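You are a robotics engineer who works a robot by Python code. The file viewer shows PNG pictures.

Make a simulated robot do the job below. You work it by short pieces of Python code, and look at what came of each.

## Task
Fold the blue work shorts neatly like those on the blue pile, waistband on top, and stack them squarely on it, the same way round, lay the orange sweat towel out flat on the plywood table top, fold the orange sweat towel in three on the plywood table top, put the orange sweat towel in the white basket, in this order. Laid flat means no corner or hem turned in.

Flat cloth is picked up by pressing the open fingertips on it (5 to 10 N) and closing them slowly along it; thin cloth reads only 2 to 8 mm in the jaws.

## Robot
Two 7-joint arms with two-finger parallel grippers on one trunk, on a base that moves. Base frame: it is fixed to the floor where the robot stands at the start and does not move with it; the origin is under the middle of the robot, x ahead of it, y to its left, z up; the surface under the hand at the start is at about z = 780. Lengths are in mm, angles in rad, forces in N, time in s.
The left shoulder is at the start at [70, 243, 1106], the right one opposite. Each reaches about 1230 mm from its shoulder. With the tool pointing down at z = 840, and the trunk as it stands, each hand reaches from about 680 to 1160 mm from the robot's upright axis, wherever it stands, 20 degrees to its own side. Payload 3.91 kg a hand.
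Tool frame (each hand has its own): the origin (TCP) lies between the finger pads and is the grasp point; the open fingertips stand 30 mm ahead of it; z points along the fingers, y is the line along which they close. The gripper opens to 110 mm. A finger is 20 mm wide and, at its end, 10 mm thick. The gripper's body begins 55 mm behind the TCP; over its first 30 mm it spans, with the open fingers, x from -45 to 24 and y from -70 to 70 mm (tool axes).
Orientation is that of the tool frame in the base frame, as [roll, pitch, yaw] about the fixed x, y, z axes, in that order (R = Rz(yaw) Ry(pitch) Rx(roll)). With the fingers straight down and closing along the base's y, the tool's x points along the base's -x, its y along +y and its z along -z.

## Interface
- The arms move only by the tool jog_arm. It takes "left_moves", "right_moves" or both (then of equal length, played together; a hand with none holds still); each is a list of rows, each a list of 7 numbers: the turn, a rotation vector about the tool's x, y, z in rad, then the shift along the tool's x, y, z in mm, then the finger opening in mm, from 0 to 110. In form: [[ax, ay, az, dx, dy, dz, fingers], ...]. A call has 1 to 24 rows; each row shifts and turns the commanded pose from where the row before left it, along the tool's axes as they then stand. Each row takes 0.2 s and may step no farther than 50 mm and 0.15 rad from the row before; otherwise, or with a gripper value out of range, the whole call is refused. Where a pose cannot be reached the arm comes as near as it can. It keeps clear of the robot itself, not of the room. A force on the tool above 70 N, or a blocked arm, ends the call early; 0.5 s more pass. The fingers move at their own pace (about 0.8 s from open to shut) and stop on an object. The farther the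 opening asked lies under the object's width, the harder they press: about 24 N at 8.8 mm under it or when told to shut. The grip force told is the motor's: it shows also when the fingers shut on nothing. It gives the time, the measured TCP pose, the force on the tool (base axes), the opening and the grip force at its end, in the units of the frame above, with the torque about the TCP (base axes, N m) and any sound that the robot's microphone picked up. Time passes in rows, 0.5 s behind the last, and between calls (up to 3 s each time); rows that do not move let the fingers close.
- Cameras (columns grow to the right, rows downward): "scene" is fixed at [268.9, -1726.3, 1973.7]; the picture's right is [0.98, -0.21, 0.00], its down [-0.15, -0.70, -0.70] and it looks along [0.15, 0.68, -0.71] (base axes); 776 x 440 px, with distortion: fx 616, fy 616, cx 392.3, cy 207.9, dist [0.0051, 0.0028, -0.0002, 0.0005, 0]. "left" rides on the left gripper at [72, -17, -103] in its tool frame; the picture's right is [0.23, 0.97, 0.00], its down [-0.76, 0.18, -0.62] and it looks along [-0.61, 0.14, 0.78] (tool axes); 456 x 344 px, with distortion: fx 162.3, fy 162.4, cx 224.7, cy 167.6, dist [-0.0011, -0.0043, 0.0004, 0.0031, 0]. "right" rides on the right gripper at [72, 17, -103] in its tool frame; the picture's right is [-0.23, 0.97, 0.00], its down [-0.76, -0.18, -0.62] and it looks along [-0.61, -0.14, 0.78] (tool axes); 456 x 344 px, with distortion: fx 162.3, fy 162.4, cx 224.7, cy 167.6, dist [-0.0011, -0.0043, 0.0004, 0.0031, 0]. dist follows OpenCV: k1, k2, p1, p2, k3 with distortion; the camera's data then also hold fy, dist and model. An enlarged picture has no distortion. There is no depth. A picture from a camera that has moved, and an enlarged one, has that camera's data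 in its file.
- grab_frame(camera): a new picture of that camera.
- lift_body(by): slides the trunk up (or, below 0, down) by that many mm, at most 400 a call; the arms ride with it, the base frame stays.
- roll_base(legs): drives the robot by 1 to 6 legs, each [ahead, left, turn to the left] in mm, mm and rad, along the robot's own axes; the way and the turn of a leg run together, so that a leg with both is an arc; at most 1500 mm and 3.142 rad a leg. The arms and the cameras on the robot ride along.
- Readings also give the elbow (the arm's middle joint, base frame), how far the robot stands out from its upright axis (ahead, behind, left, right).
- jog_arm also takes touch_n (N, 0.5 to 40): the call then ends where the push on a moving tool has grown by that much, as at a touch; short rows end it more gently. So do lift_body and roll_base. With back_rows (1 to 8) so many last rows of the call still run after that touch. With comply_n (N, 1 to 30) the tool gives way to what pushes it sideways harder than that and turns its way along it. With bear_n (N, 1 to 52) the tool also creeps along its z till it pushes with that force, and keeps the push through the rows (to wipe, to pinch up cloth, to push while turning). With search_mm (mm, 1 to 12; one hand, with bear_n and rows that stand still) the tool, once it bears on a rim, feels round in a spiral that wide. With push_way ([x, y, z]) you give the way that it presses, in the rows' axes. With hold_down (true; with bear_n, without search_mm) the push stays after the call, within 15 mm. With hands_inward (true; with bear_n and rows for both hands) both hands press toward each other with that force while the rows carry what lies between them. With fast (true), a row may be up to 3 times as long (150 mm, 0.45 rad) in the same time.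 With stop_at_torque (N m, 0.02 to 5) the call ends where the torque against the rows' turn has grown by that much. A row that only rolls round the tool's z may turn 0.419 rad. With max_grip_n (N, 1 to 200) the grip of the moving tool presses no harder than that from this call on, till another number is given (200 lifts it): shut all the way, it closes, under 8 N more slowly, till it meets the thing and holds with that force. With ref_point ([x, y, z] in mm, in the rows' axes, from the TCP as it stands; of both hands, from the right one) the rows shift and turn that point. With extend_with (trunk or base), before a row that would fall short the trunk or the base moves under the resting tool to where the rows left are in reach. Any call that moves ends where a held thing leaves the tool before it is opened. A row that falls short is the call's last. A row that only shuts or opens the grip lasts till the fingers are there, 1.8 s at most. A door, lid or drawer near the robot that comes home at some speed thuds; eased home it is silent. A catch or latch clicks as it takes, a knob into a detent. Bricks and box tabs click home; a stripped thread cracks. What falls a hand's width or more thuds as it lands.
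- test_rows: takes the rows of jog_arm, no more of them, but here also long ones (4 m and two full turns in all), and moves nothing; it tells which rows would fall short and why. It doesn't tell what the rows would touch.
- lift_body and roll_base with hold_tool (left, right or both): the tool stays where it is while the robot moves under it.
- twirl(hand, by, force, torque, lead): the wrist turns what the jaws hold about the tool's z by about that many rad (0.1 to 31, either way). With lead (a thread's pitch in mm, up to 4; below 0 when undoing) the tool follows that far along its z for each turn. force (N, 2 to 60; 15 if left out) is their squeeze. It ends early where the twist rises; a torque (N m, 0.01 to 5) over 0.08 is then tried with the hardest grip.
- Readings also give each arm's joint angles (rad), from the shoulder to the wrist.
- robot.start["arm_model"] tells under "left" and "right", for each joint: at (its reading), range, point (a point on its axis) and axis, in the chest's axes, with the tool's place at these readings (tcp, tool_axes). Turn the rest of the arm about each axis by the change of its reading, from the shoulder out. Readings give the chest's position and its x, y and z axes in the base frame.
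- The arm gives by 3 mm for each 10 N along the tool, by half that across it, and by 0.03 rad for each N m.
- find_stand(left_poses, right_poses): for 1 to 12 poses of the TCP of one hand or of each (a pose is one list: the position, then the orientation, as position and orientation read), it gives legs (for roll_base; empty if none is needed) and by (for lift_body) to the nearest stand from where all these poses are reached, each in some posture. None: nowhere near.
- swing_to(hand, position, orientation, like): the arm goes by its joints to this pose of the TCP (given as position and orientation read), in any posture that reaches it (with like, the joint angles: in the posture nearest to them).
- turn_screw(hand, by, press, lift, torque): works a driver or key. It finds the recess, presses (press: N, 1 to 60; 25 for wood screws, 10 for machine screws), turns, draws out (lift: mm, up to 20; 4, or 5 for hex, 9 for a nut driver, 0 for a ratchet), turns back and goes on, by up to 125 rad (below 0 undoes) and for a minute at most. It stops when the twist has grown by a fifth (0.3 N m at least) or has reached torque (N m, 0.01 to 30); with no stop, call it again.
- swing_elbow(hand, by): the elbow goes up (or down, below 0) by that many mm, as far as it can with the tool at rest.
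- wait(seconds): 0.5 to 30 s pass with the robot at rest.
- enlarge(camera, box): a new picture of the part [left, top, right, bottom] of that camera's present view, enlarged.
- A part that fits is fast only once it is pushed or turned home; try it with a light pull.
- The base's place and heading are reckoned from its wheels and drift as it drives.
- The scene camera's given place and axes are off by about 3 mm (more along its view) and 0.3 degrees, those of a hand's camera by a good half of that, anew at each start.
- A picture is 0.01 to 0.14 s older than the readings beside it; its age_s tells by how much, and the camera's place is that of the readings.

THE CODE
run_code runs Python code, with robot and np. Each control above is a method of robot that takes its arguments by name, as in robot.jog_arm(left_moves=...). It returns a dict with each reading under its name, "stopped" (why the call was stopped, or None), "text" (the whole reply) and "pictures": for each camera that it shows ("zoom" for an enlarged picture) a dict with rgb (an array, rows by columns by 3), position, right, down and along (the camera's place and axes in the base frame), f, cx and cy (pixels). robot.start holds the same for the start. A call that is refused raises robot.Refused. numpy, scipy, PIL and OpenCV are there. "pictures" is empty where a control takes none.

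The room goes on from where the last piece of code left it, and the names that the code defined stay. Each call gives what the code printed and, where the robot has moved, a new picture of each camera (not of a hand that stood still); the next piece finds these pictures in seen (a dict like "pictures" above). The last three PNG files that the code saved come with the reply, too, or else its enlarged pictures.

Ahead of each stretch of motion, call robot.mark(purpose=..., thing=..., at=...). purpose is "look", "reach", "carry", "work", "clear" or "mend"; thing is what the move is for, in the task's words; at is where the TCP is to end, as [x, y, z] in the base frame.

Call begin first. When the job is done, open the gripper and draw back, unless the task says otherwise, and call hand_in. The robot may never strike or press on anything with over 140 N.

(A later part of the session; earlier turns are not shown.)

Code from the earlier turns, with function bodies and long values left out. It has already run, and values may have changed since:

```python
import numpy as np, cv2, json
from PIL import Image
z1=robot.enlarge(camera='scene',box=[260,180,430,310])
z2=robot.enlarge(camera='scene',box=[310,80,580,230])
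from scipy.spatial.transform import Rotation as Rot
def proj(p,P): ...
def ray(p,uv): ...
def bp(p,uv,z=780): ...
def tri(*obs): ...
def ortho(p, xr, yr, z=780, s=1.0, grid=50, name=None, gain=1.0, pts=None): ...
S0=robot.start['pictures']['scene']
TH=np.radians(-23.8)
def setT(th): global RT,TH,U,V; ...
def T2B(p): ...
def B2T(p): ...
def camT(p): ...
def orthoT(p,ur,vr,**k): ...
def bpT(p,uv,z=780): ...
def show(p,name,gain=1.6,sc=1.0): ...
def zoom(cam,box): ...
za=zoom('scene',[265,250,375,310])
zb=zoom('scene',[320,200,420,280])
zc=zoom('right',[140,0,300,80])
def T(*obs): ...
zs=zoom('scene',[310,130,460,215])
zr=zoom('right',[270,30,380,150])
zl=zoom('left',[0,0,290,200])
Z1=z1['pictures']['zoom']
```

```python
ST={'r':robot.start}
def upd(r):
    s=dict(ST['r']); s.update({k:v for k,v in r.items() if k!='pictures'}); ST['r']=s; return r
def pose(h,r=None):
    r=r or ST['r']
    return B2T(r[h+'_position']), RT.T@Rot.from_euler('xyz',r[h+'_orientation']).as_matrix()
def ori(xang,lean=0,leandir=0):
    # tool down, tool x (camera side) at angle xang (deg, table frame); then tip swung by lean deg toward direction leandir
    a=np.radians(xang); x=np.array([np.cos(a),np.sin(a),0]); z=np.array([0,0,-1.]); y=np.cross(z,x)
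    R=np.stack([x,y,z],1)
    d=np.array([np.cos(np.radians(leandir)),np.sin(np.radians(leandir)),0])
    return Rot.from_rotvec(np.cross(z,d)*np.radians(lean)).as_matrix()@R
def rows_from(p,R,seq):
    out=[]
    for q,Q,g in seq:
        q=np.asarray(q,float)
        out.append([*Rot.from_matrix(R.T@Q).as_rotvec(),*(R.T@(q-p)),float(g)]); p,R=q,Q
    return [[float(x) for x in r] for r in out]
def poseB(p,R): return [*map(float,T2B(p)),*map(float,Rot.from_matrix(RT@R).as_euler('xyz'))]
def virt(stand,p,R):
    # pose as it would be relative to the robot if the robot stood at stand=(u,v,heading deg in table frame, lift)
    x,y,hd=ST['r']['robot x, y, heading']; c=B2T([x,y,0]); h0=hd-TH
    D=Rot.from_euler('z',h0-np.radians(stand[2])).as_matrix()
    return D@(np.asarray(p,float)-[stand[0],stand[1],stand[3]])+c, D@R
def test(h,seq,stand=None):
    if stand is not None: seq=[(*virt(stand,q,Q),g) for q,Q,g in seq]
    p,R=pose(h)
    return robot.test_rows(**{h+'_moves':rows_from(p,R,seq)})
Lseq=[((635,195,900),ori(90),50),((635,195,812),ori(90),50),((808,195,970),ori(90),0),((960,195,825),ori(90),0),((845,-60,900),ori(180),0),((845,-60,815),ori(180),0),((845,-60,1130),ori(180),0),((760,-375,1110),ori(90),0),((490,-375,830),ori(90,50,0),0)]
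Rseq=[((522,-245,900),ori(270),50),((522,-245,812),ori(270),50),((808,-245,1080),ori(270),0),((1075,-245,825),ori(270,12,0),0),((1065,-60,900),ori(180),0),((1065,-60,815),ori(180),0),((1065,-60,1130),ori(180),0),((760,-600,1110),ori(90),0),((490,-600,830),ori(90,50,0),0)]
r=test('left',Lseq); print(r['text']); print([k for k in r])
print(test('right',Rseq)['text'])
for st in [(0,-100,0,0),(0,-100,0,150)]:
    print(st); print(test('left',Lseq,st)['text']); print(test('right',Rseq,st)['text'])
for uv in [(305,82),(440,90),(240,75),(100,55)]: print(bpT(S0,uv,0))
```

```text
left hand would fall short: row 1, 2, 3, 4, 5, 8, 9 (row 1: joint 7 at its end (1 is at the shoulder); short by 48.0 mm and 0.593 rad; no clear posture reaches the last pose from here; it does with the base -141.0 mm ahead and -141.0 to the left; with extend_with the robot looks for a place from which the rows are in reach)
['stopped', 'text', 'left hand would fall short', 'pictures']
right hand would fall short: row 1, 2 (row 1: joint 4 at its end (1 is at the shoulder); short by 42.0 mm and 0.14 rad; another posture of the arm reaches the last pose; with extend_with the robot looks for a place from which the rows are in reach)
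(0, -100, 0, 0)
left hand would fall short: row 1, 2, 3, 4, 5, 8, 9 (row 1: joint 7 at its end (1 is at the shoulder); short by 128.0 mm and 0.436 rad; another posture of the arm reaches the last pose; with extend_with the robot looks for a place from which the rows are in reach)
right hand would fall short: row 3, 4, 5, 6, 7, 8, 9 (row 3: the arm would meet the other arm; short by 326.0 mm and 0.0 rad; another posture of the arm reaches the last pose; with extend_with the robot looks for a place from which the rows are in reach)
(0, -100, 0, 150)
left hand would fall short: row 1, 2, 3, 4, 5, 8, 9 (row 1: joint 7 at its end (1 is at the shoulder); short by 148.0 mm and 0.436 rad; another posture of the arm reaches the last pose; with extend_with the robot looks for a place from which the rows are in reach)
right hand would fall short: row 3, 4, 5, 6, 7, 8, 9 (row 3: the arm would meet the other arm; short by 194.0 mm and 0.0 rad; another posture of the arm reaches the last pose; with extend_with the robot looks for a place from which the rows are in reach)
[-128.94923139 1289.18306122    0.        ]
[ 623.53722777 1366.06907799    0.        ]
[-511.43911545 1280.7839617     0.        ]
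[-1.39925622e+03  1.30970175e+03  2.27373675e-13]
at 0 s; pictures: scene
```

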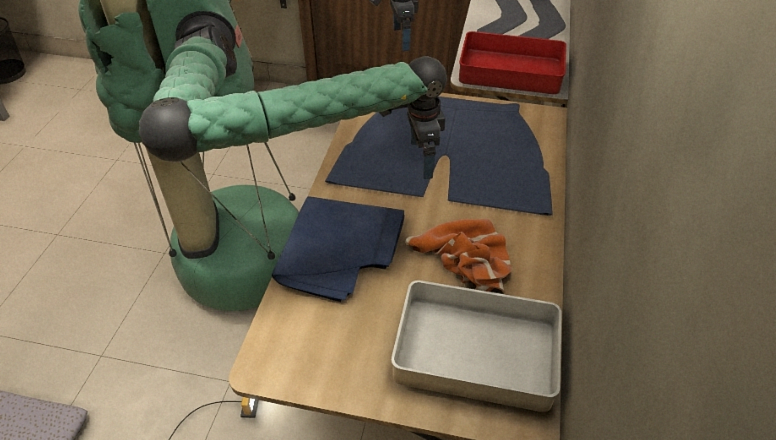

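```python
def test2(L,Rr,stand=None):
    if stand is not None:
        L=[(*virt(stand,q,Q),g) for q,Q,g in L];Rr=[(*virt(stand,q,Q),g) for q,Q,g in Rr]
    r=robot.test_rows(left_moves=rows_from(*pose('left'),L),right_moves=rows_from(*pose('right'),Rr))
    return r['text'].split('\nat ')[0]
AM=robot.start['arm_model']
def fk(h,q,allp=False):
    m=AM[h]; R=np.eye(3); t=np.zeros(3); pts=[];axs=[]
    for i in range(7):
        p=R@np.array(m['point'][i])+t; a=R@np.array(m['axis'][i]); a/=np.linalg.norm(a)
        pts.append(p);axs.append(a)
        D=Rot.from_rotvec(a*(q[i]-m['at'][i])).as_matrix()
        R=D@R; t=D@(t-p)+p
    P=R@np.array(m['tcp'])+t; A=R@np.array(m['tool_axes']).T
    return (P,A,pts,axs) if allp else (P,A)
def ik(h,q,P,A,it=60):
    q=np.array(q,float); rg=np.array(AM[h]['range'])
    for _ in range(it):
        p,R,pts,axs=fk(h,q,True)
        e=np.r_[(P-p)/300,Rot.from_matrix(A@R.T).as_rotvec()]
        if np.linalg.norm(e)<1e-3: break
        J=np.array([np.r_[np.cross(a,p-c)/300,a] for c,a in zip(pts,axs)]).T
        dq=J.T@np.linalg.solve(J@J.T+1e-3*np.eye(6),e); n=np.abs(dq).max()
        q=np.clip(q+dq*min(1,0.2/n),rg[:,0],rg[:,1])
    return q,np.linalg.norm(e)
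def simpath(h,seq,stand,q0=None):
    q=np.array(q0 if q0 is not None else ST['r'][h+'_joint angles'])
    Rc=Rot.from_euler('z',np.radians(stand[2])).as_matrix(); c=np.array([stand[0],stand[1],1105+stand[3]])+Rc@[8,-5,0]
    p0,R0=fk(h,q)
    for P,A,g in seq:
        P1=Rc.T@(np.array(P,float)-c);A1=Rc.T@A
        rv=Rot.from_matrix(A1@R0.T).as_rotvec()
        for s in np.linspace(0.1,1,10): q,e=ik(h,q,p0+(P1-p0)*s,Rot.from_rotvec(rv*s).as_matrix()@R0)
        p0,R0=P1,A1
        el=Rc@fk(h,q,True)[2][3]+c
        print(h,np.round(P),np.round(q,2),'err %.3f'%e,'elbow',np.round(el))
Lseq=[((635,195,900),ori(270),50),((635,195,812),ori(270),50),((808,195,970),ori(270),0),((960,195,825),ori(270,12,0),0),((845,-60,900),ori(0),0),((845,-60,815),ori(0),0),((845,-60,1130),ori(0),0),((760,-375,1110),ori(270),0),((490,-375,830),ori(270,50,0),0)]
Rseq=[((522,-245,900),ori(270),50),((522,-245,812),ori(270),50),((808,-245,1080),ori(270),0),((1075,-245,825),ori(270,12,0),0),((1070,-60,900),ori(180),0),((1070,-60,815),ori(180),0),((1070,-60,1130),ori(180),0),((760,-600,1110),ori(90),0),((490,-600,830),ori(90,50,0),0)]
for st in [(0,-100,0,0),(-40,-150,0,150),(0,-100,0,250)]:
    print(st); print(test2(Lseq,Rseq,st))
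    simpath('left',Lseq,st);simpath('right',Rseq,st)
```

```text
(0, -100, 0, 0)
left hand would fall short: row 8 (row 8: the arm would meet the other arm; short by 198.0 mm and 0.942 rad; another posture of the arm reaches the last pose; with extend_with the robot looks for a place from which the rows are in reach)
right hand would fall short: row 4, 5, 6, 7, 8 (row 4: joint 1, 2 at its end (1 is at the shoulder); short by 312.0 mm and 0.175 rad; another posture of the arm reaches the last pose; with extend_with the robot looks for a place from which the rows are in reach)
left [635 195 900] [ 1.51  1.1  -1.53  2.13 -1.6   1.58 -0.53] err 0.000 elbow [ 350.  606. 1088.]
left [635 195 812] [ 1.41  1.09 -1.6   2.11 -1.72  1.47 -0.53] err 0.000 elbow [ 351.  604. 1057.]
left [808 195 970] [ 1.59  0.88 -1.5   1.7  -1.55  1.66 -0.75] err 0.000 elbow [ 444.  535. 1115.]
left [960 195 825] [ 1.44  0.71 -1.55  1.35 -1.78  1.33 -0.9 ] err 0.000 elbow [ 502.  466. 1052.]
left [845 -60 900] [ 1.46  0.47 -1.45  1.53 -1.67  1.64  1.05] err 0.000 elbow [ 566.  355. 1057.]
left [845 -60 815] [ 1.38  0.47 -1.49  1.51 -1.74  1.56  1.04] err 0.000 elbow [ 562.  353. 1016.]
left [ 845  -60 1130] [ 1.68  0.43 -1.34  1.45 -1.5   1.87  1.04] err 0.000 elbow [ 573.  333. 1172.]
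left [ 760 -375 1110] [ 1.68 -0.04 -1.34  1.26 -1.53  1.82 -0.25] err 0.000 elbow [ 604.   84. 1175.]
left [ 490 -375  830] [ 1.58 -0.15 -1.9   2.05 -2.4   1.83  0.65] err 0.000 elbow [ 600.   29. 1100.]
right [ 522 -245  900] [-0.85  2.52  0.71  2.37  1.76 -0.92 -0.14] err 0.000 elbow [ 428. -636. 1388.]
right [ 522 -245  812] [-1.01  2.57  0.66  2.34  1.55 -0.84 -0.02] err 0.001 elbow [ 478. -617. 1335.]
right [ 808 -245 1080] [-0.99  2.57  1.04  1.65  2.05 -1.37 -0.68] err 0.004 elbow [ 473. -609. 1353.]
right [1075 -245  825] [-1.15  2.57  0.85  1.09  2.   -0.93 -0.93] err 1.064 elbow [ 507. -613. 1280.]
right [1070  -60  900] [-1.15  2.57  1.04  1.04  2.07 -1.24  0.75] err 1.514 elbow [ 506. -609. 1286.]
right [1070  -60  815] [-1.15  2.57  0.96  1.07  2.08 -1.12  0.76] err 1.611 elbow [ 507. -611. 1284.]
right [1070  -60 1130] [-1.15  2.57  1.29  0.9   1.99 -1.57  0.73] err 1.461 elbow [ 505. -606. 1295.]
right [ 760 -600 1110] [-0.95  2.05  1.09  1.65  1.86 -1.63  2.07] err 0.000 elbow [ 306. -806. 1259.]
right [ 490 -600  830] [-1.11  1.17  0.78  2.49  0.56 -0.83  2.44] err 0.000 elbow [ -86. -851. 1001.]
(-40, -150, 0, 150)
right hand would fall short: row 5, 6, 7, 8 (row 5: the arm is stretched; short by 200.0 mm and 1.571 rad; another posture of the arm reaches the last pose; with extend_with the robot looks for a place from which the rows are in reach)
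left [635 195 900] [ 1.33  1.1  -1.61  1.98 -1.77  1.39 -0.67] err 0.000 elbow [ 302.  556. 1186.]
left [635 195 812] [ 1.23  1.06 -1.66  1.91 -1.86  1.28 -0.67] err 0.000 elbow [ 311.  545. 1154.]
left [808 195 970] [ 1.43  0.88 -1.55  1.56 -1.66  1.49 -0.88] err 0.000 elbow [ 402.  484. 1204.]
left [960 195 825] [ 1.29  0.63 -1.57  1.08 -1.8   1.15 -1.07] err 0.000 elbow [ 472.  381. 1132.]
left [845 -60 900] [ 1.3   0.48 -1.47  1.39 -1.8   1.51  0.91] err 0.000 elbow [ 510.  310. 1129.]
left [845 -60 815] [ 1.23  0.46 -1.51  1.32 -1.85  1.42  0.88] err 0.000 elbow [ 504.  297. 1090.]
left [ 845  -60 1130] [ 1.51  0.49 -1.37  1.44 -1.64  1.74  0.94] err 0.000 elbow [ 524.  315. 1237.]
left [ 760 -375 1110] [ 1.53  0.05 -1.44  1.32 -1.64  1.7  -0.31] err 0.000 elbow [ 572.   85. 1241.]
left [ 490 -375  830] [ 1.33 -0.01 -2.02  1.96 -2.71  1.75  0.58] err 0.000 elbow [ 552.   51. 1115.]
right [ 522 -245  900] [-1.15  2.57  0.77  2.2   1.48 -0.89  0.02] err 0.187 elbow [ 467. -664. 1428.]
right [ 522 -245  812] [-1.15  2.57  0.68  2.15  1.33 -0.77  0.12] err 0.462 elbow [ 466. -667. 1425.]
right [ 808 -245 1080] [-1.15  2.57  1.04  1.57  1.93 -1.23 -0.63] err 0.290 elbow [ 466. -659. 1436.]
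right [1075 -245  825] [-1.15  2.57  0.75  1.05  2.03 -0.74 -0.88] err 1.639 elbow [ 466. -665. 1427.]
right [1070  -60  900] [-1.15  2.57  0.92  1.02  2.11 -1.03  0.77] err 1.972 elbow [ 467. -661. 1432.]
right [1070  -60  815] [-1.15  2.57  0.85  1.04  2.12 -0.92  0.78] err 2.113 elbow [ 467. -663. 1430.]
right [1070  -60 1130] [-1.15  2.57  1.13  0.92  2.06 -1.35  0.75] err 1.752 elbow [ 466. -658. 1439.]
right [ 760 -600 1110] [-0.97  2.21  0.77  1.65  1.92 -1.27  2.09] err 0.000 elbow [ 326. -810. 1435.]
right [ 490 -600  830] [-1.15  1.68  0.45  2.33 -0.15 -0.84  3.  ] err 0.442 elbow [ 111. -928. 1260.]
(0, -100, 0, 250)
right hand would fall short: row 5, 6, 7 (row 5: the arm is stretched; short by 109.0 mm and 0.855 rad; another posture of the arm reaches the last pose; with extend_with the robot looks for a place from which the rows are in reach)
left [635 195 900] [ 1.21  1.03 -1.67  2.   -1.92  1.29 -0.54] err 0.000 elbow [ 361.  586. 1241.]
left [635 195 812] [ 1.12  0.97 -1.71  1.89 -2.    1.19 -0.54] err 0.000 elbow [ 369.  568. 1204.]
left [808 195 970] [ 1.33  0.85 -1.6   1.64 -1.75  1.38 -0.76] err 0.000 elbow [ 444.  523. 1261.]
left [960 195 825] [ 1.2   0.6  -1.61  1.13 -1.88  1.05 -0.95] err 0.000 elbow [ 506.  415. 1185.]
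left [845 -60 900] [ 1.17  0.42 -1.47  1.4  -1.92  1.45  0.98] err 0.000 elbow [ 540.  330. 1161.]
left [845 -60 815] [ 1.1   0.39 -1.5   1.3  -1.97  1.36  0.94] err 0.000 elbow [ 531.  311. 1124.]
left [ 845  -60 1130] [ 1.37  0.46 -1.36  1.53 -1.75  1.69  1.04] err 0.000 elbow [ 563.  350. 1266.]
left [ 760 -375 1110] [ 1.41 -0.01 -1.48  1.33 -1.74  1.63 -0.24] err 0.000 elbow [ 605.  100. 1278.]
left [ 490 -375  830] [ 1.18 -0.14 -2.11  1.78 -2.79  1.72  0.62] err 0.000 elbow [ 557.   37. 1141.]
right [ 522 -245  900] [ 0.47  0.71 -0.92  2.21  0.84 -1.82 -0.44] err 0.000 elbow [ 287. -675.  989.]
right [ 522 -245  812] [ 0.4   0.71 -0.98  2.1   0.74 -1.69 -0.5 ] err 0.000 elbow [ 262. -672.  972.]
right [ 808 -245 1080] [ 0.93  0.5  -0.82  1.68  1.02 -1.98 -0.71] err 0.000 elbow [ 479. -577. 1090.]
right [1075 -245  825] [ 1.09  0.08 -0.93  0.45  0.79 -1.18 -1.27] err 0.000 elbow [ 562. -355. 1131.]
right [1070  -60  900] [ 1.21 -0.15 -0.93  0.3   0.8  -1.41  0.4 ] err 0.099 elbow [ 574. -231. 1193.]
right [1070  -60  815] [ 1.14 -0.14 -1.07  0.3   0.9  -1.31  0.41] err 0.180 elbow [ 561. -236. 1155.]
right [1070  -60 1130] [ 1.53 -0.28 -1.05  0.03  1.04 -1.53  0.27] err 0.095 elbow [ 581. -162. 1358.]
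right [ 760 -600 1110] [ 2.97 -0.4  -0.64  0.03  1.43 -1.84 -3.  ] err 4.779 elbow [ 122. -108. 1844.]
right [ 490 -600  830] [ 2.97 -0.4  -0.57  0.03  1.48 -1.99 -3.  ] err 5.274 elbow [ 120. -110. 1845.]
at 0 s; pictures: scene
```

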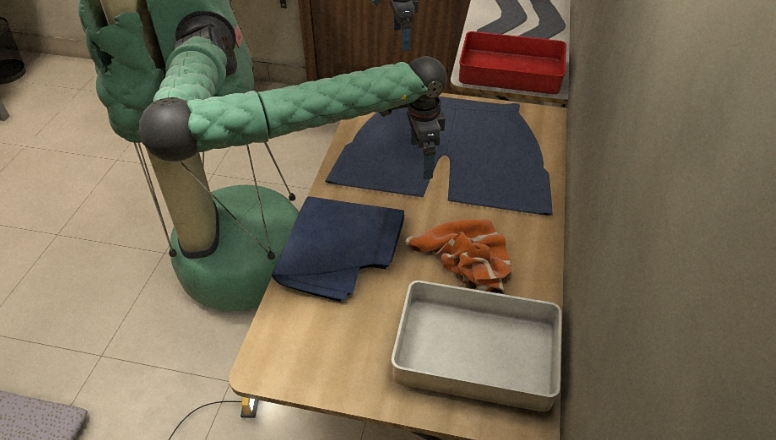

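```python
def test2(L,Rr,stand=None):
    if stand is not None:
        L=[(*virt(stand,q,Q),g) for q,Q,g in L];Rr=[(*virt(stand,q,Q),g) for q,Q,g in Rr]
    r=robot.test_rows(left_moves=rows_from(*pose('left'),L),right_moves=rows_from(*pose('right'),Rr))
    return '\n'.join(l[:170] for l in r['text'].split('\nat ')[0].split('\n'))
for st in [(0,0,24,150),(0,0,24,220),(0,0,10,150),(0,0,0,120)]:
    print(st); print(test2(Lseq[:7],Rseq[:7],st))
st=(0,0,24,150)
simpath('left',Lseq[:7],st)
q0,e=ik('right',[1.2,1.0,-1.4,2.2,1.4,-1.5,0],*fk('right',ST['r']['right_joint angles']));print(q0,e)
simpath('right',Rseq[:7],st,q0)
simpath('right',Rseq[:7],st)
```

```text
(0, 0, 24, 150)
every row is in reach
(0, 0, 24, 220)
every row is in reach
(0, 0, 10, 150)
every row is in reach
(0, 0, 0, 120)
right hand would fall short: row 4, 5, 6, 7 (row 4: joint 1, 2 at its end (1 is at the shoulder); short by 255.0 mm and 0.157 rad; another posture of the arm reaches the 
left [635 195 900] [ 1.36  0.38 -1.66  1.83 -1.79  1.47 -0.52] err 0.000 elbow [ 358.  608. 1149.]
left [635 195 812] [ 1.28  0.37 -1.72  1.77 -1.88  1.39 -0.54] err 0.000 elbow [ 354.  596. 1104.]
left [808 195 970] [ 1.44  0.18 -1.59  1.38 -1.68  1.52 -0.78] err 0.000 elbow [ 430.  522. 1191.]
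left [960 195 825] [ 1.31 -0.08 -1.63  0.8  -1.84  1.18 -1.06] err 0.000 elbow [ 471.  388. 1117.]
left [845 -60 900] [ 1.29 -0.26 -1.52  1.   -1.86  1.53  0.85] err 0.000 elbow [ 488.  290. 1119.]
left [845 -60 815] [ 1.21 -0.29 -1.58  0.92 -1.9   1.45  0.8 ] err 0.000 elbow [ 477.  272. 1080.]
left [ 845  -60 1130] [ 1.51 -0.26 -1.36  1.06 -1.72  1.75  0.88] err 0.000 elbow [ 505.  298. 1239.]
[ 1.43307742  1.63141946 -1.11238104  1.88497737  1.67558248 -1.86987434
  0.27246243] 1.5637361180851286e-05
right [ 522 -245  900] [ 1.08  1.65 -1.59  2.5   1.18 -1.24 -0.24] err 0.000 elbow [ 376. -691. 1263.]
right [ 522 -245  812] [ 0.99  1.56 -1.69  2.41  1.02 -1.13 -0.18] err 0.000 elbow [ 411. -674. 1234.]
right [ 808 -245 1080] [ 1.37  1.41 -1.34  1.95  1.56 -1.62 -0.63] err 0.000 elbow [ 486. -628. 1245.]
right [1075 -245  825] [ 1.18  1.01 -1.44  1.17  1.34 -1.13 -0.95] err 0.000 elbow [ 611. -475. 1144.]
right [1070  -60  900] [ 1.26  0.77 -1.35  1.07  1.38 -1.48  0.7 ] err 0.000 elbow [ 668. -353. 1145.]
right [1070  -60  815] [ 1.19  0.73 -1.36  0.99  1.37 -1.38  0.67] err 0.000 elbow [ 664. -334. 1109.]
right [1070  -60 1130] [ 1.49  0.8  -1.3   1.13  1.43 -1.74  0.73] err 0.000 elbow [ 678. -360. 1240.]
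right [ 522 -245  900] [ 0.29  1.69 -0.84  2.5   1.19 -1.16 -0.21] err 0.000 elbow [ 394. -681. 1300.]
right [ 522 -245  812] [ 0.21  1.56 -0.91  2.41  1.02 -1.13 -0.19] err 0.000 elbow [ 409. -675. 1232.]
right [ 808 -245 1080] [ 0.71  1.31 -0.56  1.95  1.45 -1.8  -0.64] err 0.000 elbow [ 489. -615. 1162.]
right [1075 -245  825] [ 0.8   0.9  -0.73  1.17  0.99 -1.38 -1.07] err 0.000 elbow [ 581. -453. 1031.]
right [1070  -60  900] [ 0.93  0.59 -0.57  1.07  0.82 -1.78  0.55] err 0.000 elbow [ 635. -294. 1011.]
right [1070  -60  815] [ 0.88  0.56 -0.58  0.99  0.79 -1.66  0.52] err 0.000 elbow [ 623. -284.  986.]
right [1070  -60 1130] [ 1.2   0.65 -0.66  1.13  0.97 -2.01  0.62] err 0.001 elbow [ 677. -303. 1128.]
at 0 s; pictures: scene
```

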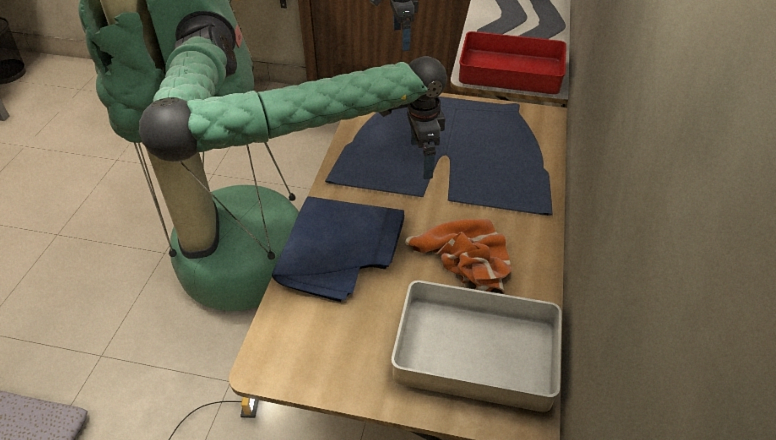

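```python
from scipy.interpolate import PchipInterpolator
from scipy.spatial.transform import RotationSpline, Slerp
CMD={}
def cur(h):
    p,R=pose(h); return p,R,CMD.get(h+'g',ST['r'][h+'_grip_width'])
def dense(start,wps,n=400,ts=None):
    W=[start]+list(wps); t=np.arange(len(W),dtype=float) if ts is None else np.array(ts,float)
    s=np.linspace(0,t[-1],n)
    P=PchipInterpolator(t,np.array([w[0] for w in W],float))(s)
    G=np.interp(s,t,[w[2] for w in W])
    Rs=Slerp(t,Rot.from_matrix(np.array([w[1] for w in W])))(s)
    return P,Rs,G
def plan(L=None,R=None,step=42,astep=0.13,nmin=1,starts=None,ease=True):
    hs={h:w for h,w in(('left',L),('right',R)) if w}
    st={h:(starts[h] if starts else cur(h)) for h in hs}
    # knot times by chord length
    seg=None
    for h,w in hs.items():
        W=[st[h]]+list(w)
        d=np.array([max(np.linalg.norm(np.array(b[0],float)-np.array(a[0],float))/step,Rot.from_matrix(a[1].T@b[1]).magnitude()/astep,0.3) for a,b in zip(W[:-1],W[1:])])
        seg=d if seg is None else np.maximum(seg,d)
    ts=np.r_[0,np.cumsum(seg)]
    D={h:dense(st[h],w,ts=ts) for h,w in hs.items()}
    c=np.max([np.maximum(np.linalg.norm(np.diff(P,axis=0),axis=1)/step,(Rs[:-1].inv()*Rs[1:]).magnitude()/astep) for P,Rs,G in D.values()],axis=0)+1e-6
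    c=np.r_[0,np.cumsum(c)]
    n=max(nmin,int(np.ceil(c[-1]+(1 if ease and c[-1]>2 else 0))))
    w=np.ones(n)
    if ease and n>=4: w[0]=w[-1]=0.5
    tg=np.cumsum(w)/w.sum()*c[-1]
    idx=np.clip(np.searchsorted(c,tg-1e-9),0,len(c)-1); idx[-1]=len(c)-1
    out={}
    for h,(P,Rs,G) in D.items():
        M=Rs.as_matrix()
        out[h+'_moves']=rows_from(st[h][0],st[h][1],[(P[i],M[i],G[i]) for i in idx])
    return out
def rep(r=None):
    r=r or ST['r']
    print('stopped:',r.get('stopped'),' t=',r.get('clock'))
    for h in('left','right'):
        p,R=pose(h)
        s=ST['r']
        print(h,np.round(p,1),'z',np.round(R[:,2],2),'xang %.0f'%np.degrees(np.arctan2(R[1,0],R[0,0])),'F',np.round(B2T(s[h+'_contact_force']),1),'g',s[h+'_grip_width'],s[h+'_gripper_force'],'q',np.round(s[h+'_joint angles'],2))
def run(rows,check=True,**k):
    n=len(next(iter(rows.values())))
    nc=int(np.ceil(n/24)); cuts=np.linspace(0,n,nc+1).round().astype(int)
    for a,b in zip(cuts[:-1],cuts[1:]):
        part={h:v[a:b] for h,v in rows.items()}
        if check:
            t=robot.test_rows(**part)['text']
            if 'every row is in reach' not in t: print('NOT RUN:',t); return None
        r=upd(robot.jog_arm(**part,**k))
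        for h,v in part.items(): CMD[h[:-6]+'g']=v[-1][6]
        if r['stopped']: print(r['text']); break
    rep(r); return r
def mark(purpose,thing,at): robot.mark(purpose=purpose,thing=thing,at=[float(x) for x in T2B(at)])
mark('reach','blue work shorts',(641,193,890))
r=upd(robot.lift_body(by=190,hold_tool='both')); print(r['text'])
rows=plan([((641,193,885),ori(270),44)],[((524,-247,885),ori(270),44)])
print(len(rows['left_moves']))
r=run(rows)
```

```text
clock: 3.5
left_position: [629.2, -126.4, 1050.0]
left_orientation: [3.138, -0.002, 3.142]
left_contact_force: [0.0, 0.2, -0.1]
left_wrist_torque: [-0.03, -0.01, -0.01]
left_grip_width: 110.0
left_gripper_force: 0.0
left_joint angles: [1.489, 0.323, -1.58, 1.913, -1.662, 1.562, -1.552]
left_elbow: [593.0, 379.0, 1253.0]
right_position: [549.7, -697.7, 1075.8]
right_orientation: [3.14, -0.005, 3.14]
right_contact_force: [0.1, 0.0, -0.1]
right_wrist_torque: [-0.01, 0.0, 0.0]
right_grip_width: 110.0
right_gripper_force: 0.0
right_joint angles: [0.307, 1.815, -0.543, 1.937, 1.71, -1.278, 0.246]
right_elbow: [66.0, -772.0, 1412.0]
trunk travel left (down, up): [-741.0, 199.0]
robot x, y, heading: [-0.2, 1.0, 0.004]
stands out: [700.0, 270.0, 440.0, 860.0]
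chest position: [10.0, -6.2, 1294.9]
chest axes: [[1.0, 0.0, -0.0077], [0.0, 1.0, 0.0048], [0.0077, -0.0048, 1.0]]
10
stopped: None  t= 6.5
left [639.7 193.4 887.1] z [-0.  0. -1.] xang -90 F [-0.1 -0.2  0. ] g 44.3 0.1 q [ 1.28  0.38 -1.64  1.81 -1.88  1.47 -0.54]
right [ 522.6 -246.7  886.6] z [ 0. -0. -1.] xang -90 F [0. 0. 0.] g 44.3 0.1 q [ 0.12  1.64 -0.76  2.47  1.07 -1.13 -0.17]
at 7 s; pictures: scene, right, left
```

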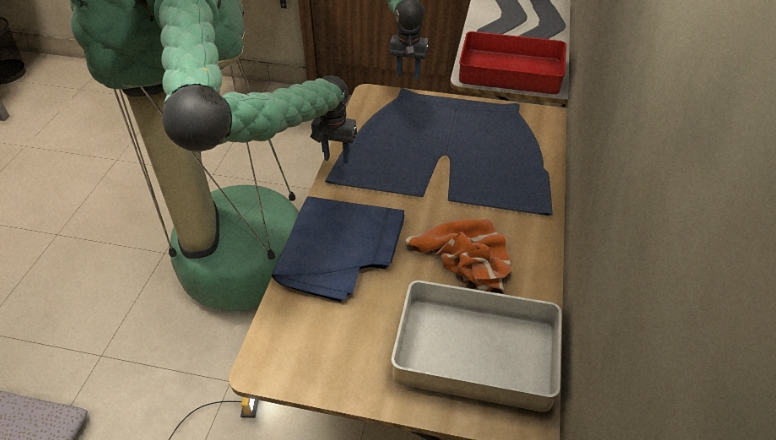

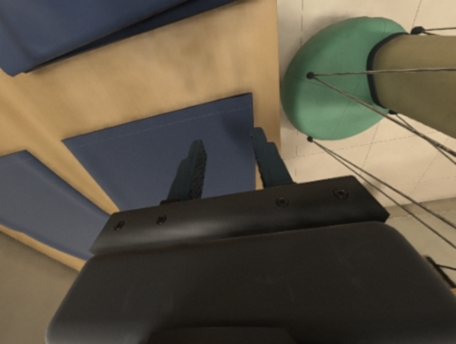

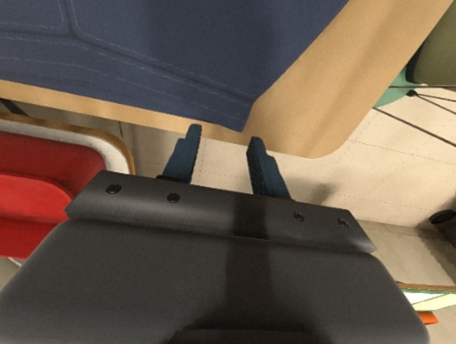

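```python
HL=zoom('left',[120,20,340,186]);HR=zoom('right',[120,40,340,206])
a=orthoT(HL,(560,740),(110,260),z=784,s=3,grid=20,gain=1.5)
b=orthoT(HR,(440,620),(-310,-160),z=784,s=3,grid=20,gain=1.5)
Image.fromarray(np.hstack([a,b])).save('a.png')
Sflat=zoom('scene',[310,75,580,228]); orthoT(Sflat,(440,1180),(-340,260),z=783,s=1.5,name='b.png',gain=1.5)
HP=zoom('right',[0,0,240,110]); show(HP,'c.png',1.7,1.6)
```

```text
at 7 s; pictures: a.png, b.png, c.png
```

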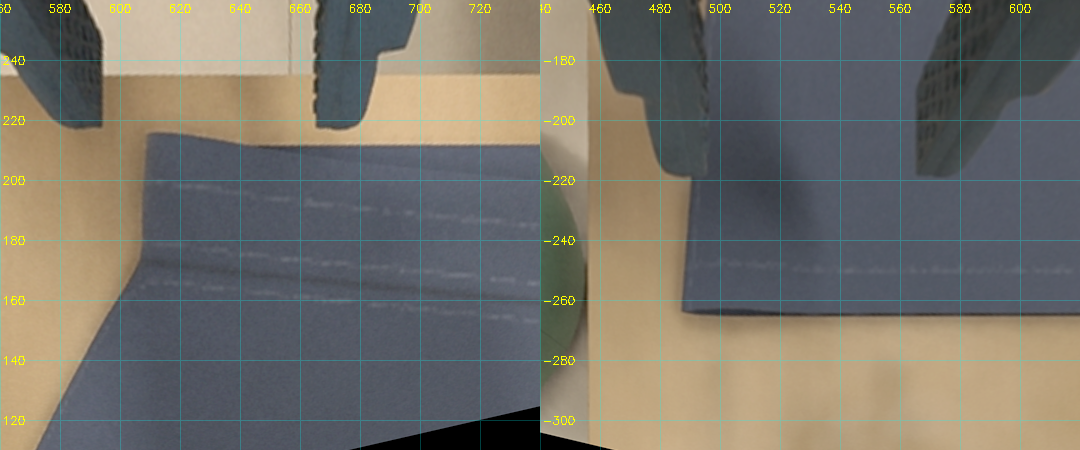

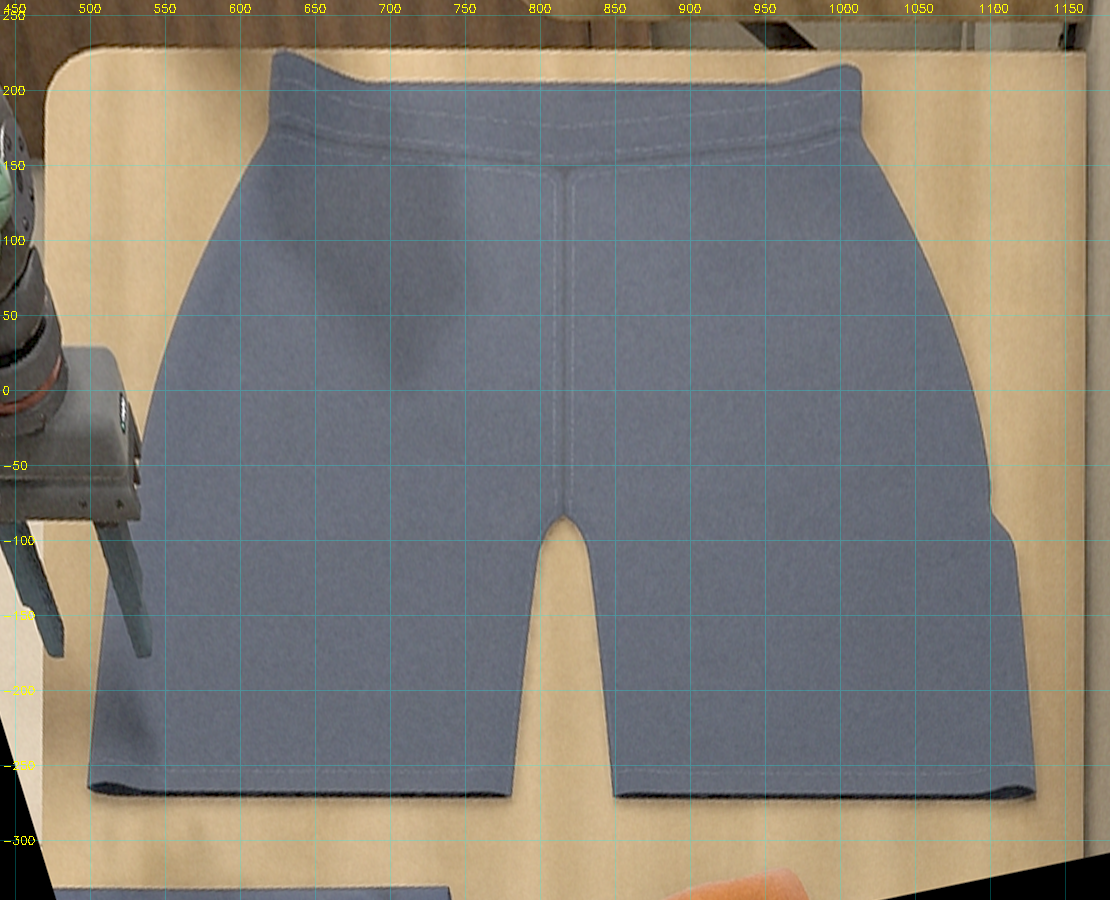

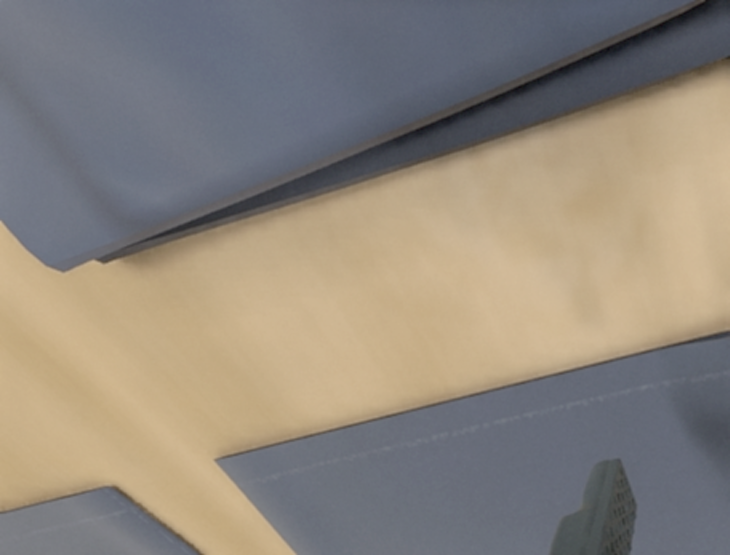

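```python
SOFF=T2B([-9,6,0])
def sc(p):
    q=dict(p); q['position']=p['position']+SOFF; return q
mark('reach','blue work shorts',(639,190,814))
r=run(plan([((639,190,817),ori(270),44)],[((519,-246,817),ori(270),44)],step=30))
def pinch_rows(h,g0,shift,still=3,dg=5):
    p,R,_=cur(h); gs=list(np.arange(g0-dg,11.9,-dg))+[0]
    rows=[[0,0,0,0,0,0,g0]]*still; prev=g0
    for g in gs:
        f=(prev-max(g,6))/(g0-6); prev=g
        rows=rows+[[0,0,0,*map(float,R.T@(np.array(shift,float)*f)),float(g)]]
    return rows+[[0,0,0,0,0,0,0]]*2
mark('work','blue work shorts',(657,190,813))
rows={'left_moves':pinch_rows('left',44,(18,0,0)),'right_moves':pinch_rows('right',44,(18,0,0))}
r=run(rows,check=False,bear_n=7); print(r['text'])
```

```text
stopped: None  t= 7.8
left [639.1 189.5 817.4] z [ 0.  0. -1.] xang -90 F [0.2 0.1 0.4] g 44.3 0.1 q [ 1.21  0.36 -1.68  1.75 -1.96  1.4  -0.54]
right [ 519.1 -246.3  816.2] z [-0. -0. -1.] xang -90 F [-0.1 -0.2 -0.1] g 44.3 0.0 q [ 0.06  1.52 -0.8   2.39  0.94 -1.12 -0.18]
stopped: None  t= 10.4
left [656.9 189.5 813.8] z [ 0.01 -0.   -1.  ] xang -90 F [-2.  -1.1  6.3] g 6.8 7.1 q [ 1.21  0.34 -1.67  1.7  -1.95  1.39 -0.57]
right [ 537.4 -245.4  812.3] z [-0.  0. -1.] xang -90 F [-1.9  1.   6.5] g 5.9 2.8 q [ 0.08  1.5  -0.79  2.35  0.97 -1.13 -0.22]
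clock: 10.4
left_position: [677.5, -91.7, 813.8]
left_orientation: [-3.135, -0.005, -1.981]
left_contact_force: [-2.3, -0.2, 6.3]
left_mean force: [-2.68, -0.23, 6.63]
left_wrist_torque: [0.01, 0.09, -0.01]
left_grip_width: 6.8
left_gripper_force: 7.1
left_joint angles: [1.208, 0.344, -1.674, 1.7, -1.951, 1.388, -0.572]
left_elbow: [556.0, 390.0, 1107.0]
right_position: [392.7, -441.4, 812.3]
right_orientation: [3.138, 0.005, -1.979]
right_contact_force: [-1.3, 1.7, 6.5]
right_mean force: [-1.5, 1.51, 6.8]
right_wrist_torque: [0.05, 0.01, 0.01]
right_grip_width: 5.9
right_gripper_force: 2.8
right_joint angles: [0.075, 1.504, -0.792, 2.349, 0.974, -1.131, -0.218]
right_elbow: [101.0, -780.0, 1236.0]
left joints allow a turn about the tool's z of: [2.443, -4.189]
right joints allow a turn about the tool's z of: [3.142, -2.793]
trunk travel left (down, up): [-741.0, 199.0]
robot x, y, heading: [-0.2, 1.0, 0.004]
stands out: [740.0, 270.0, 460.0, 870.0]
chest position: [8.0, -4.2, 1295.0]
chest axes: [[1.0, 0.0, -0.0062], [0.0, 1.0, 0.0033], [0.0062, -0.0033, 1.0]]
at 10 s; pictures: scene, right, left
```

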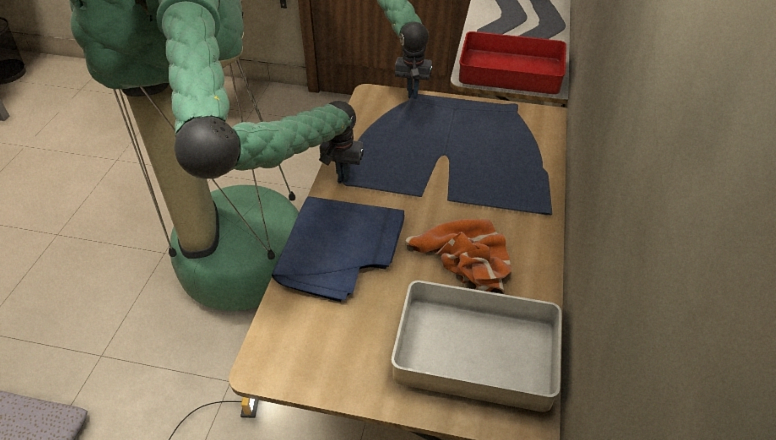

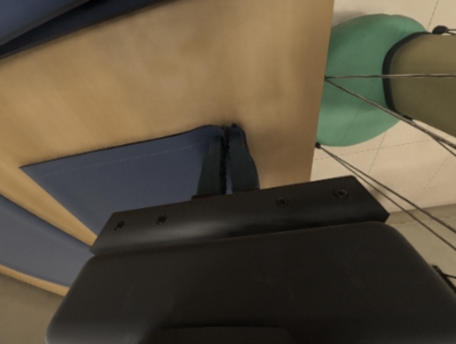

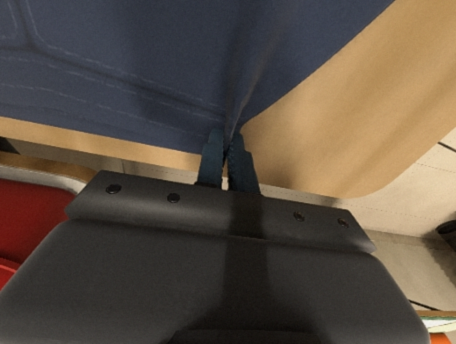

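```python
a=zoom('left',[175,90,285,190]);b=zoom('right',[175,90,285,190])
Image.fromarray(np.hstack([np.clip(255*(x['rgb']/255.)**(1/1.9),0,255).astype(np.uint8) for x in(a,b)])).resize((1400,int(1400*a['rgb'].shape[0]/2/a['rgb'].shape[1]))).save('a.png')
show(zoom('scene',[310,75,470,200]),'b.png',1.7,1.5)
```

```text
at 10 s; pictures: a.png, b.png
```

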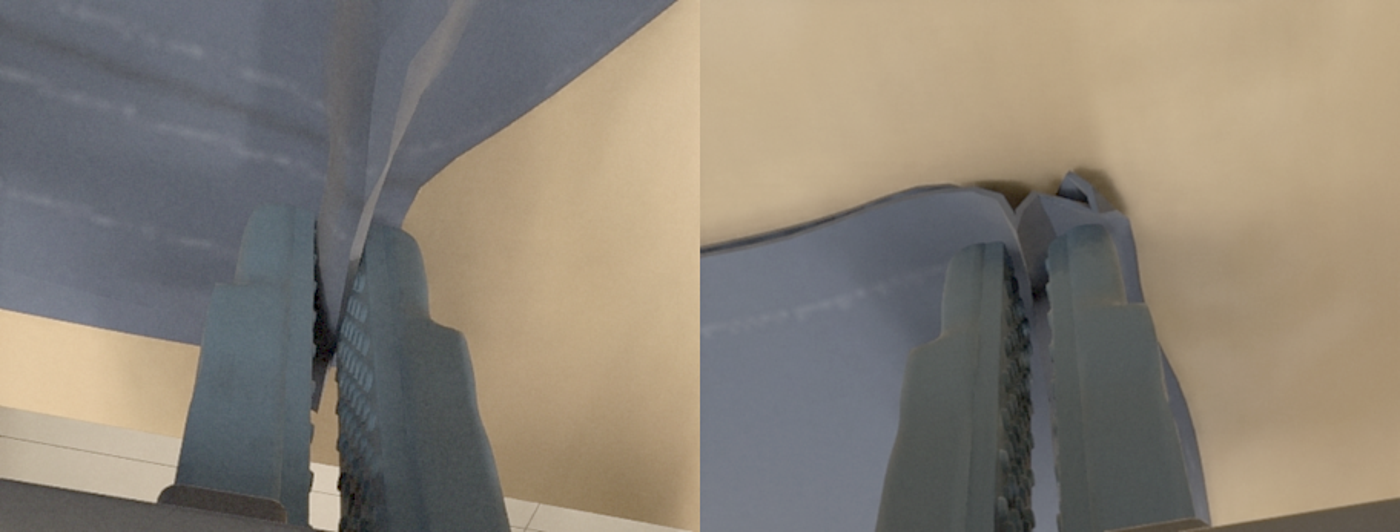

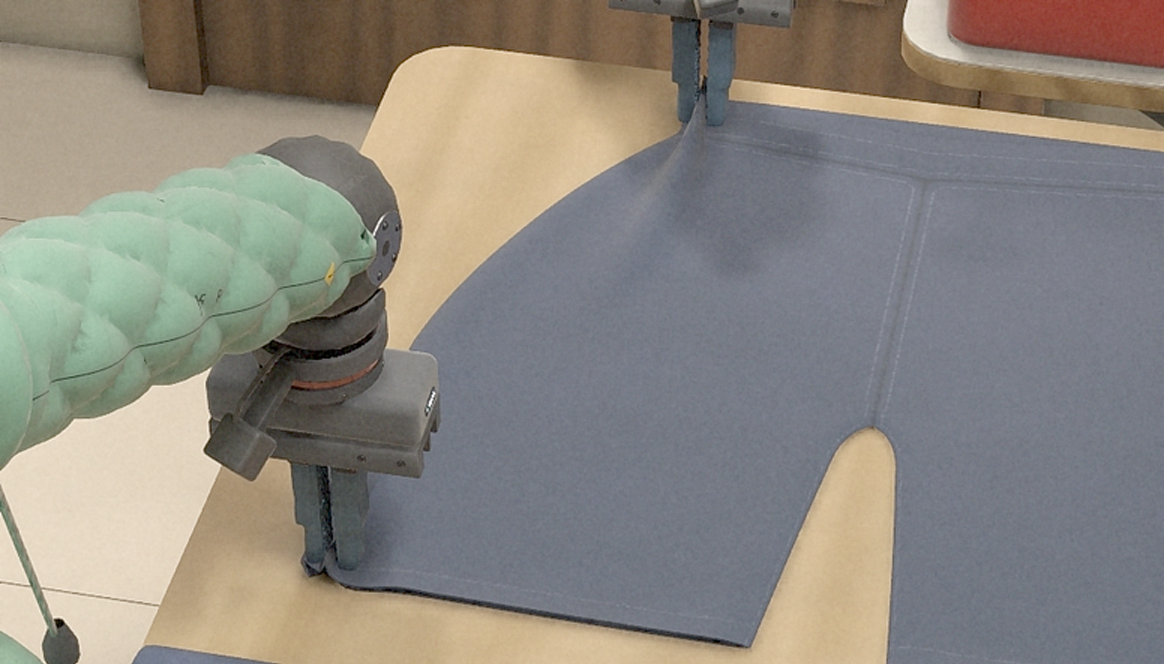

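```python
def arc(c,Rr,v,z0,O,prof):
    return [((c-Rr*f*np.cos(np.radians(a)),v,z0+Rr*f*np.sin(np.radians(a))),O,0) for a,f in prof]
prof=[(15,.97),(35,.94),(60,.92),(90,.92),(120,.92),(145,.92)]
Lw=arc(807,150,190,814,ori(270),prof)+[((940,190,838),ori(270),0)]
Rw=arc(807,270,-246,813,ori(270),prof)+[((1057,-246,840),ori(270),0)]
mark('work','blue work shorts',(1057,-246,840))
rows=plan(Lw,Rw,step=36);print(len(rows['left_moves']))
r=run(rows)
Sz=zoom('scene',[380,60,590,228]); show(Sz,'a.png',1.6,1.4)
```

```text
23
stopped: None  t= 15.5
left [941.3 190.  834. ] z [-0.  0. -1.] xang -90 F [ 0.  -0.3  0.1] g 6.7 6.8 q [ 1.28 -0.11 -1.59  0.73 -1.78  1.36 -1.13]
right [1056.8 -247.8  839.5] z [ 0.01 -0.   -1.  ] xang -90 F [ 0.1  0.2 -0.2] g 2.3 24.6 q [ 0.79  0.86 -0.66  1.13  1.02 -1.57 -1.11]
at 15 s; pictures: scene, right, left, a.png
```

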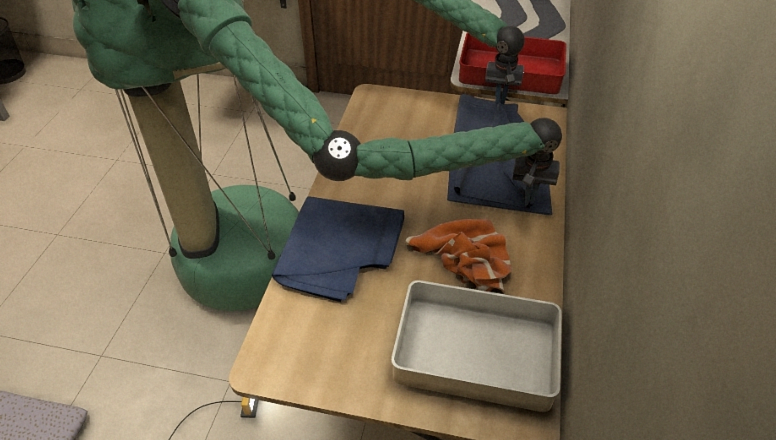

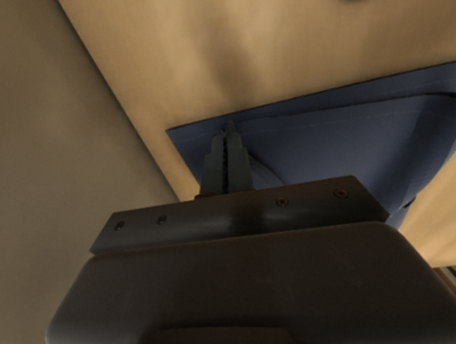

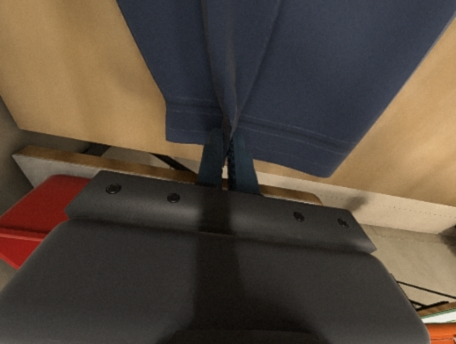

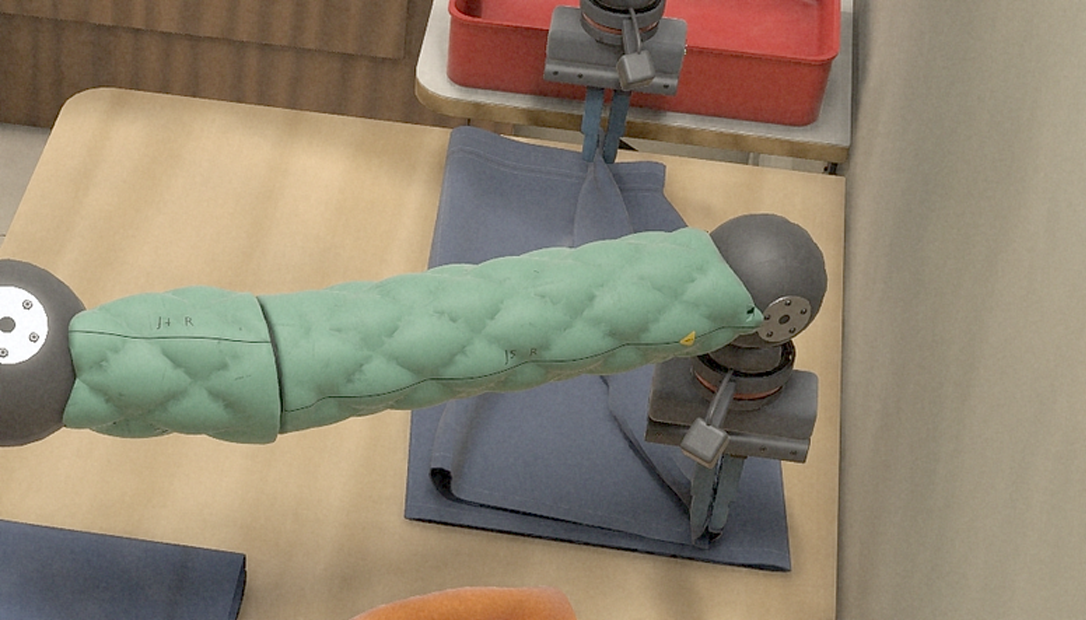

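```python
show(zoom('scene',[440,150,560,220]),'a.png',1.8,1.5)
b=zoom('left',[90,0,380,200]);show(b,'b.png',1.8,1.7)
c=zoom('right',[150,50,456,230]);show(c,'c.png',1.8,1.7)
```

```text
at 16 s; pictures: a.png, b.png, c.png
```

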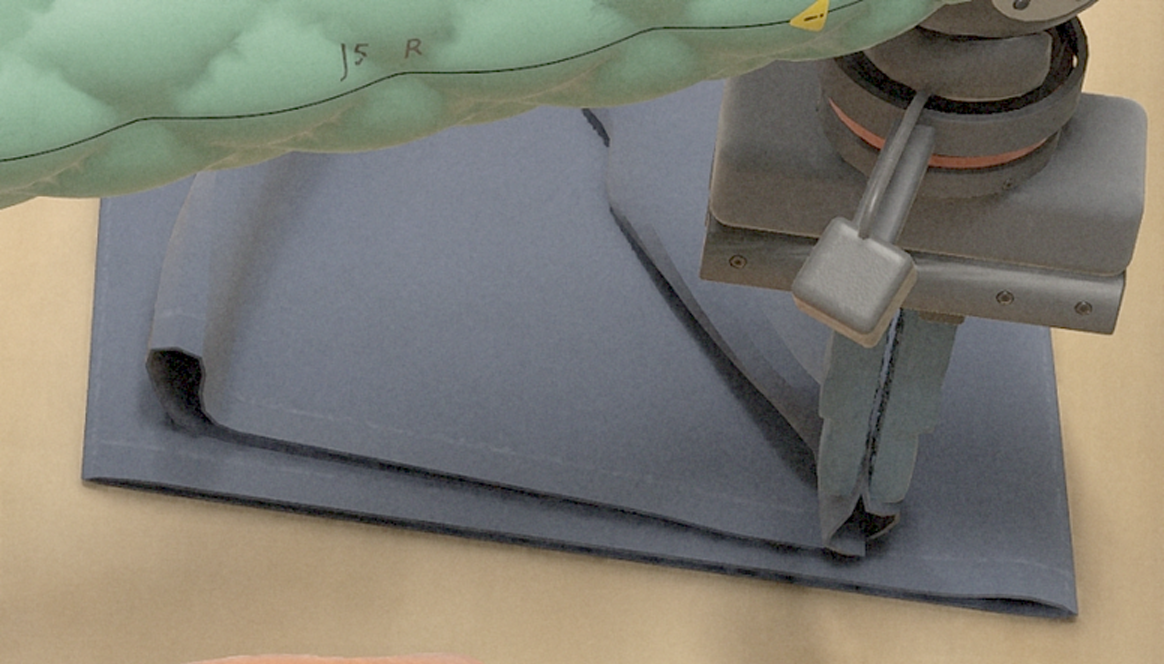

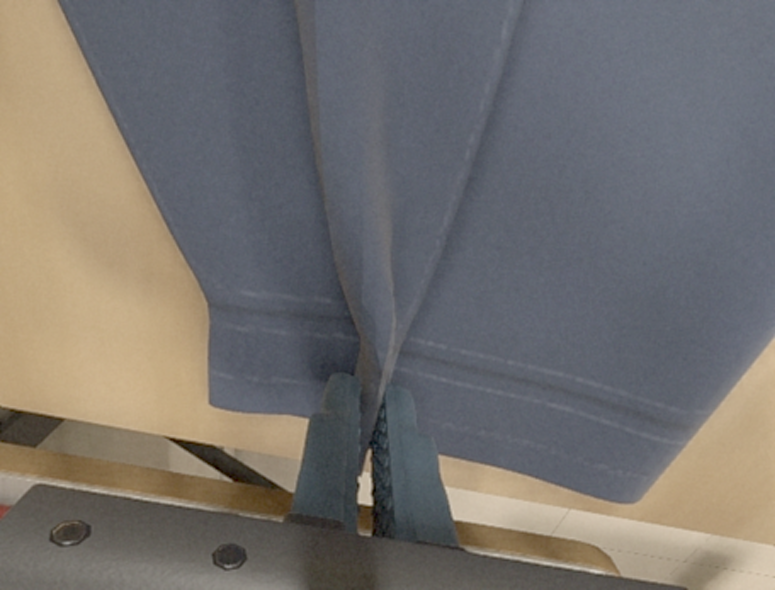

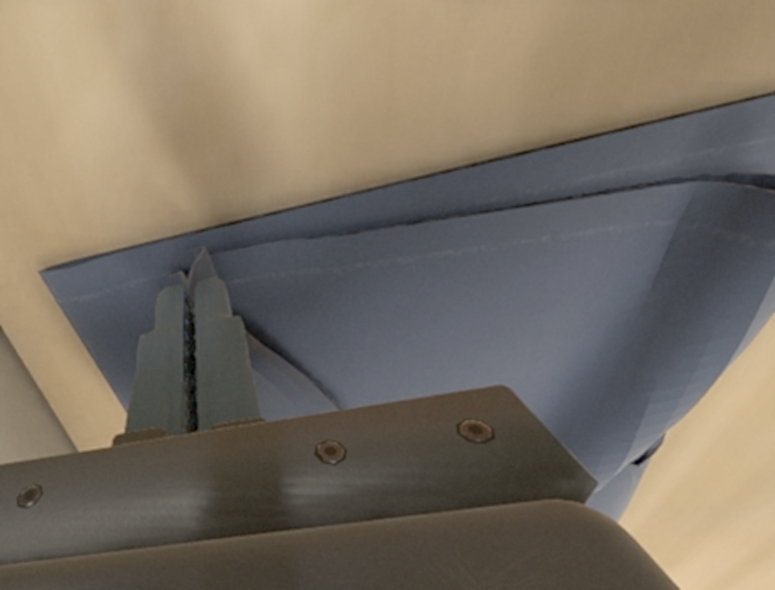

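```python
rr=robot.grab_frame(camera='right')['pictures']['right']; ll=robot.grab_frame(camera='left')['pictures']['left']
a=orthoT(rr,(780,1160),(-320,-140),z=786,s=3,grid=20,gain=1.8,name='a.png')
b=orthoT(ll,(780,1160),(40,260),z=788,s=3,grid=20,gain=1.8,name='b.png')
c=orthoT(sc(Sz),(760,1170),(-320,280),z=786,s=1.6,grid=50,gain=1.8,name='c.png')
```

```text
at 16 s; pictures: a.png, b.png, c.png
```

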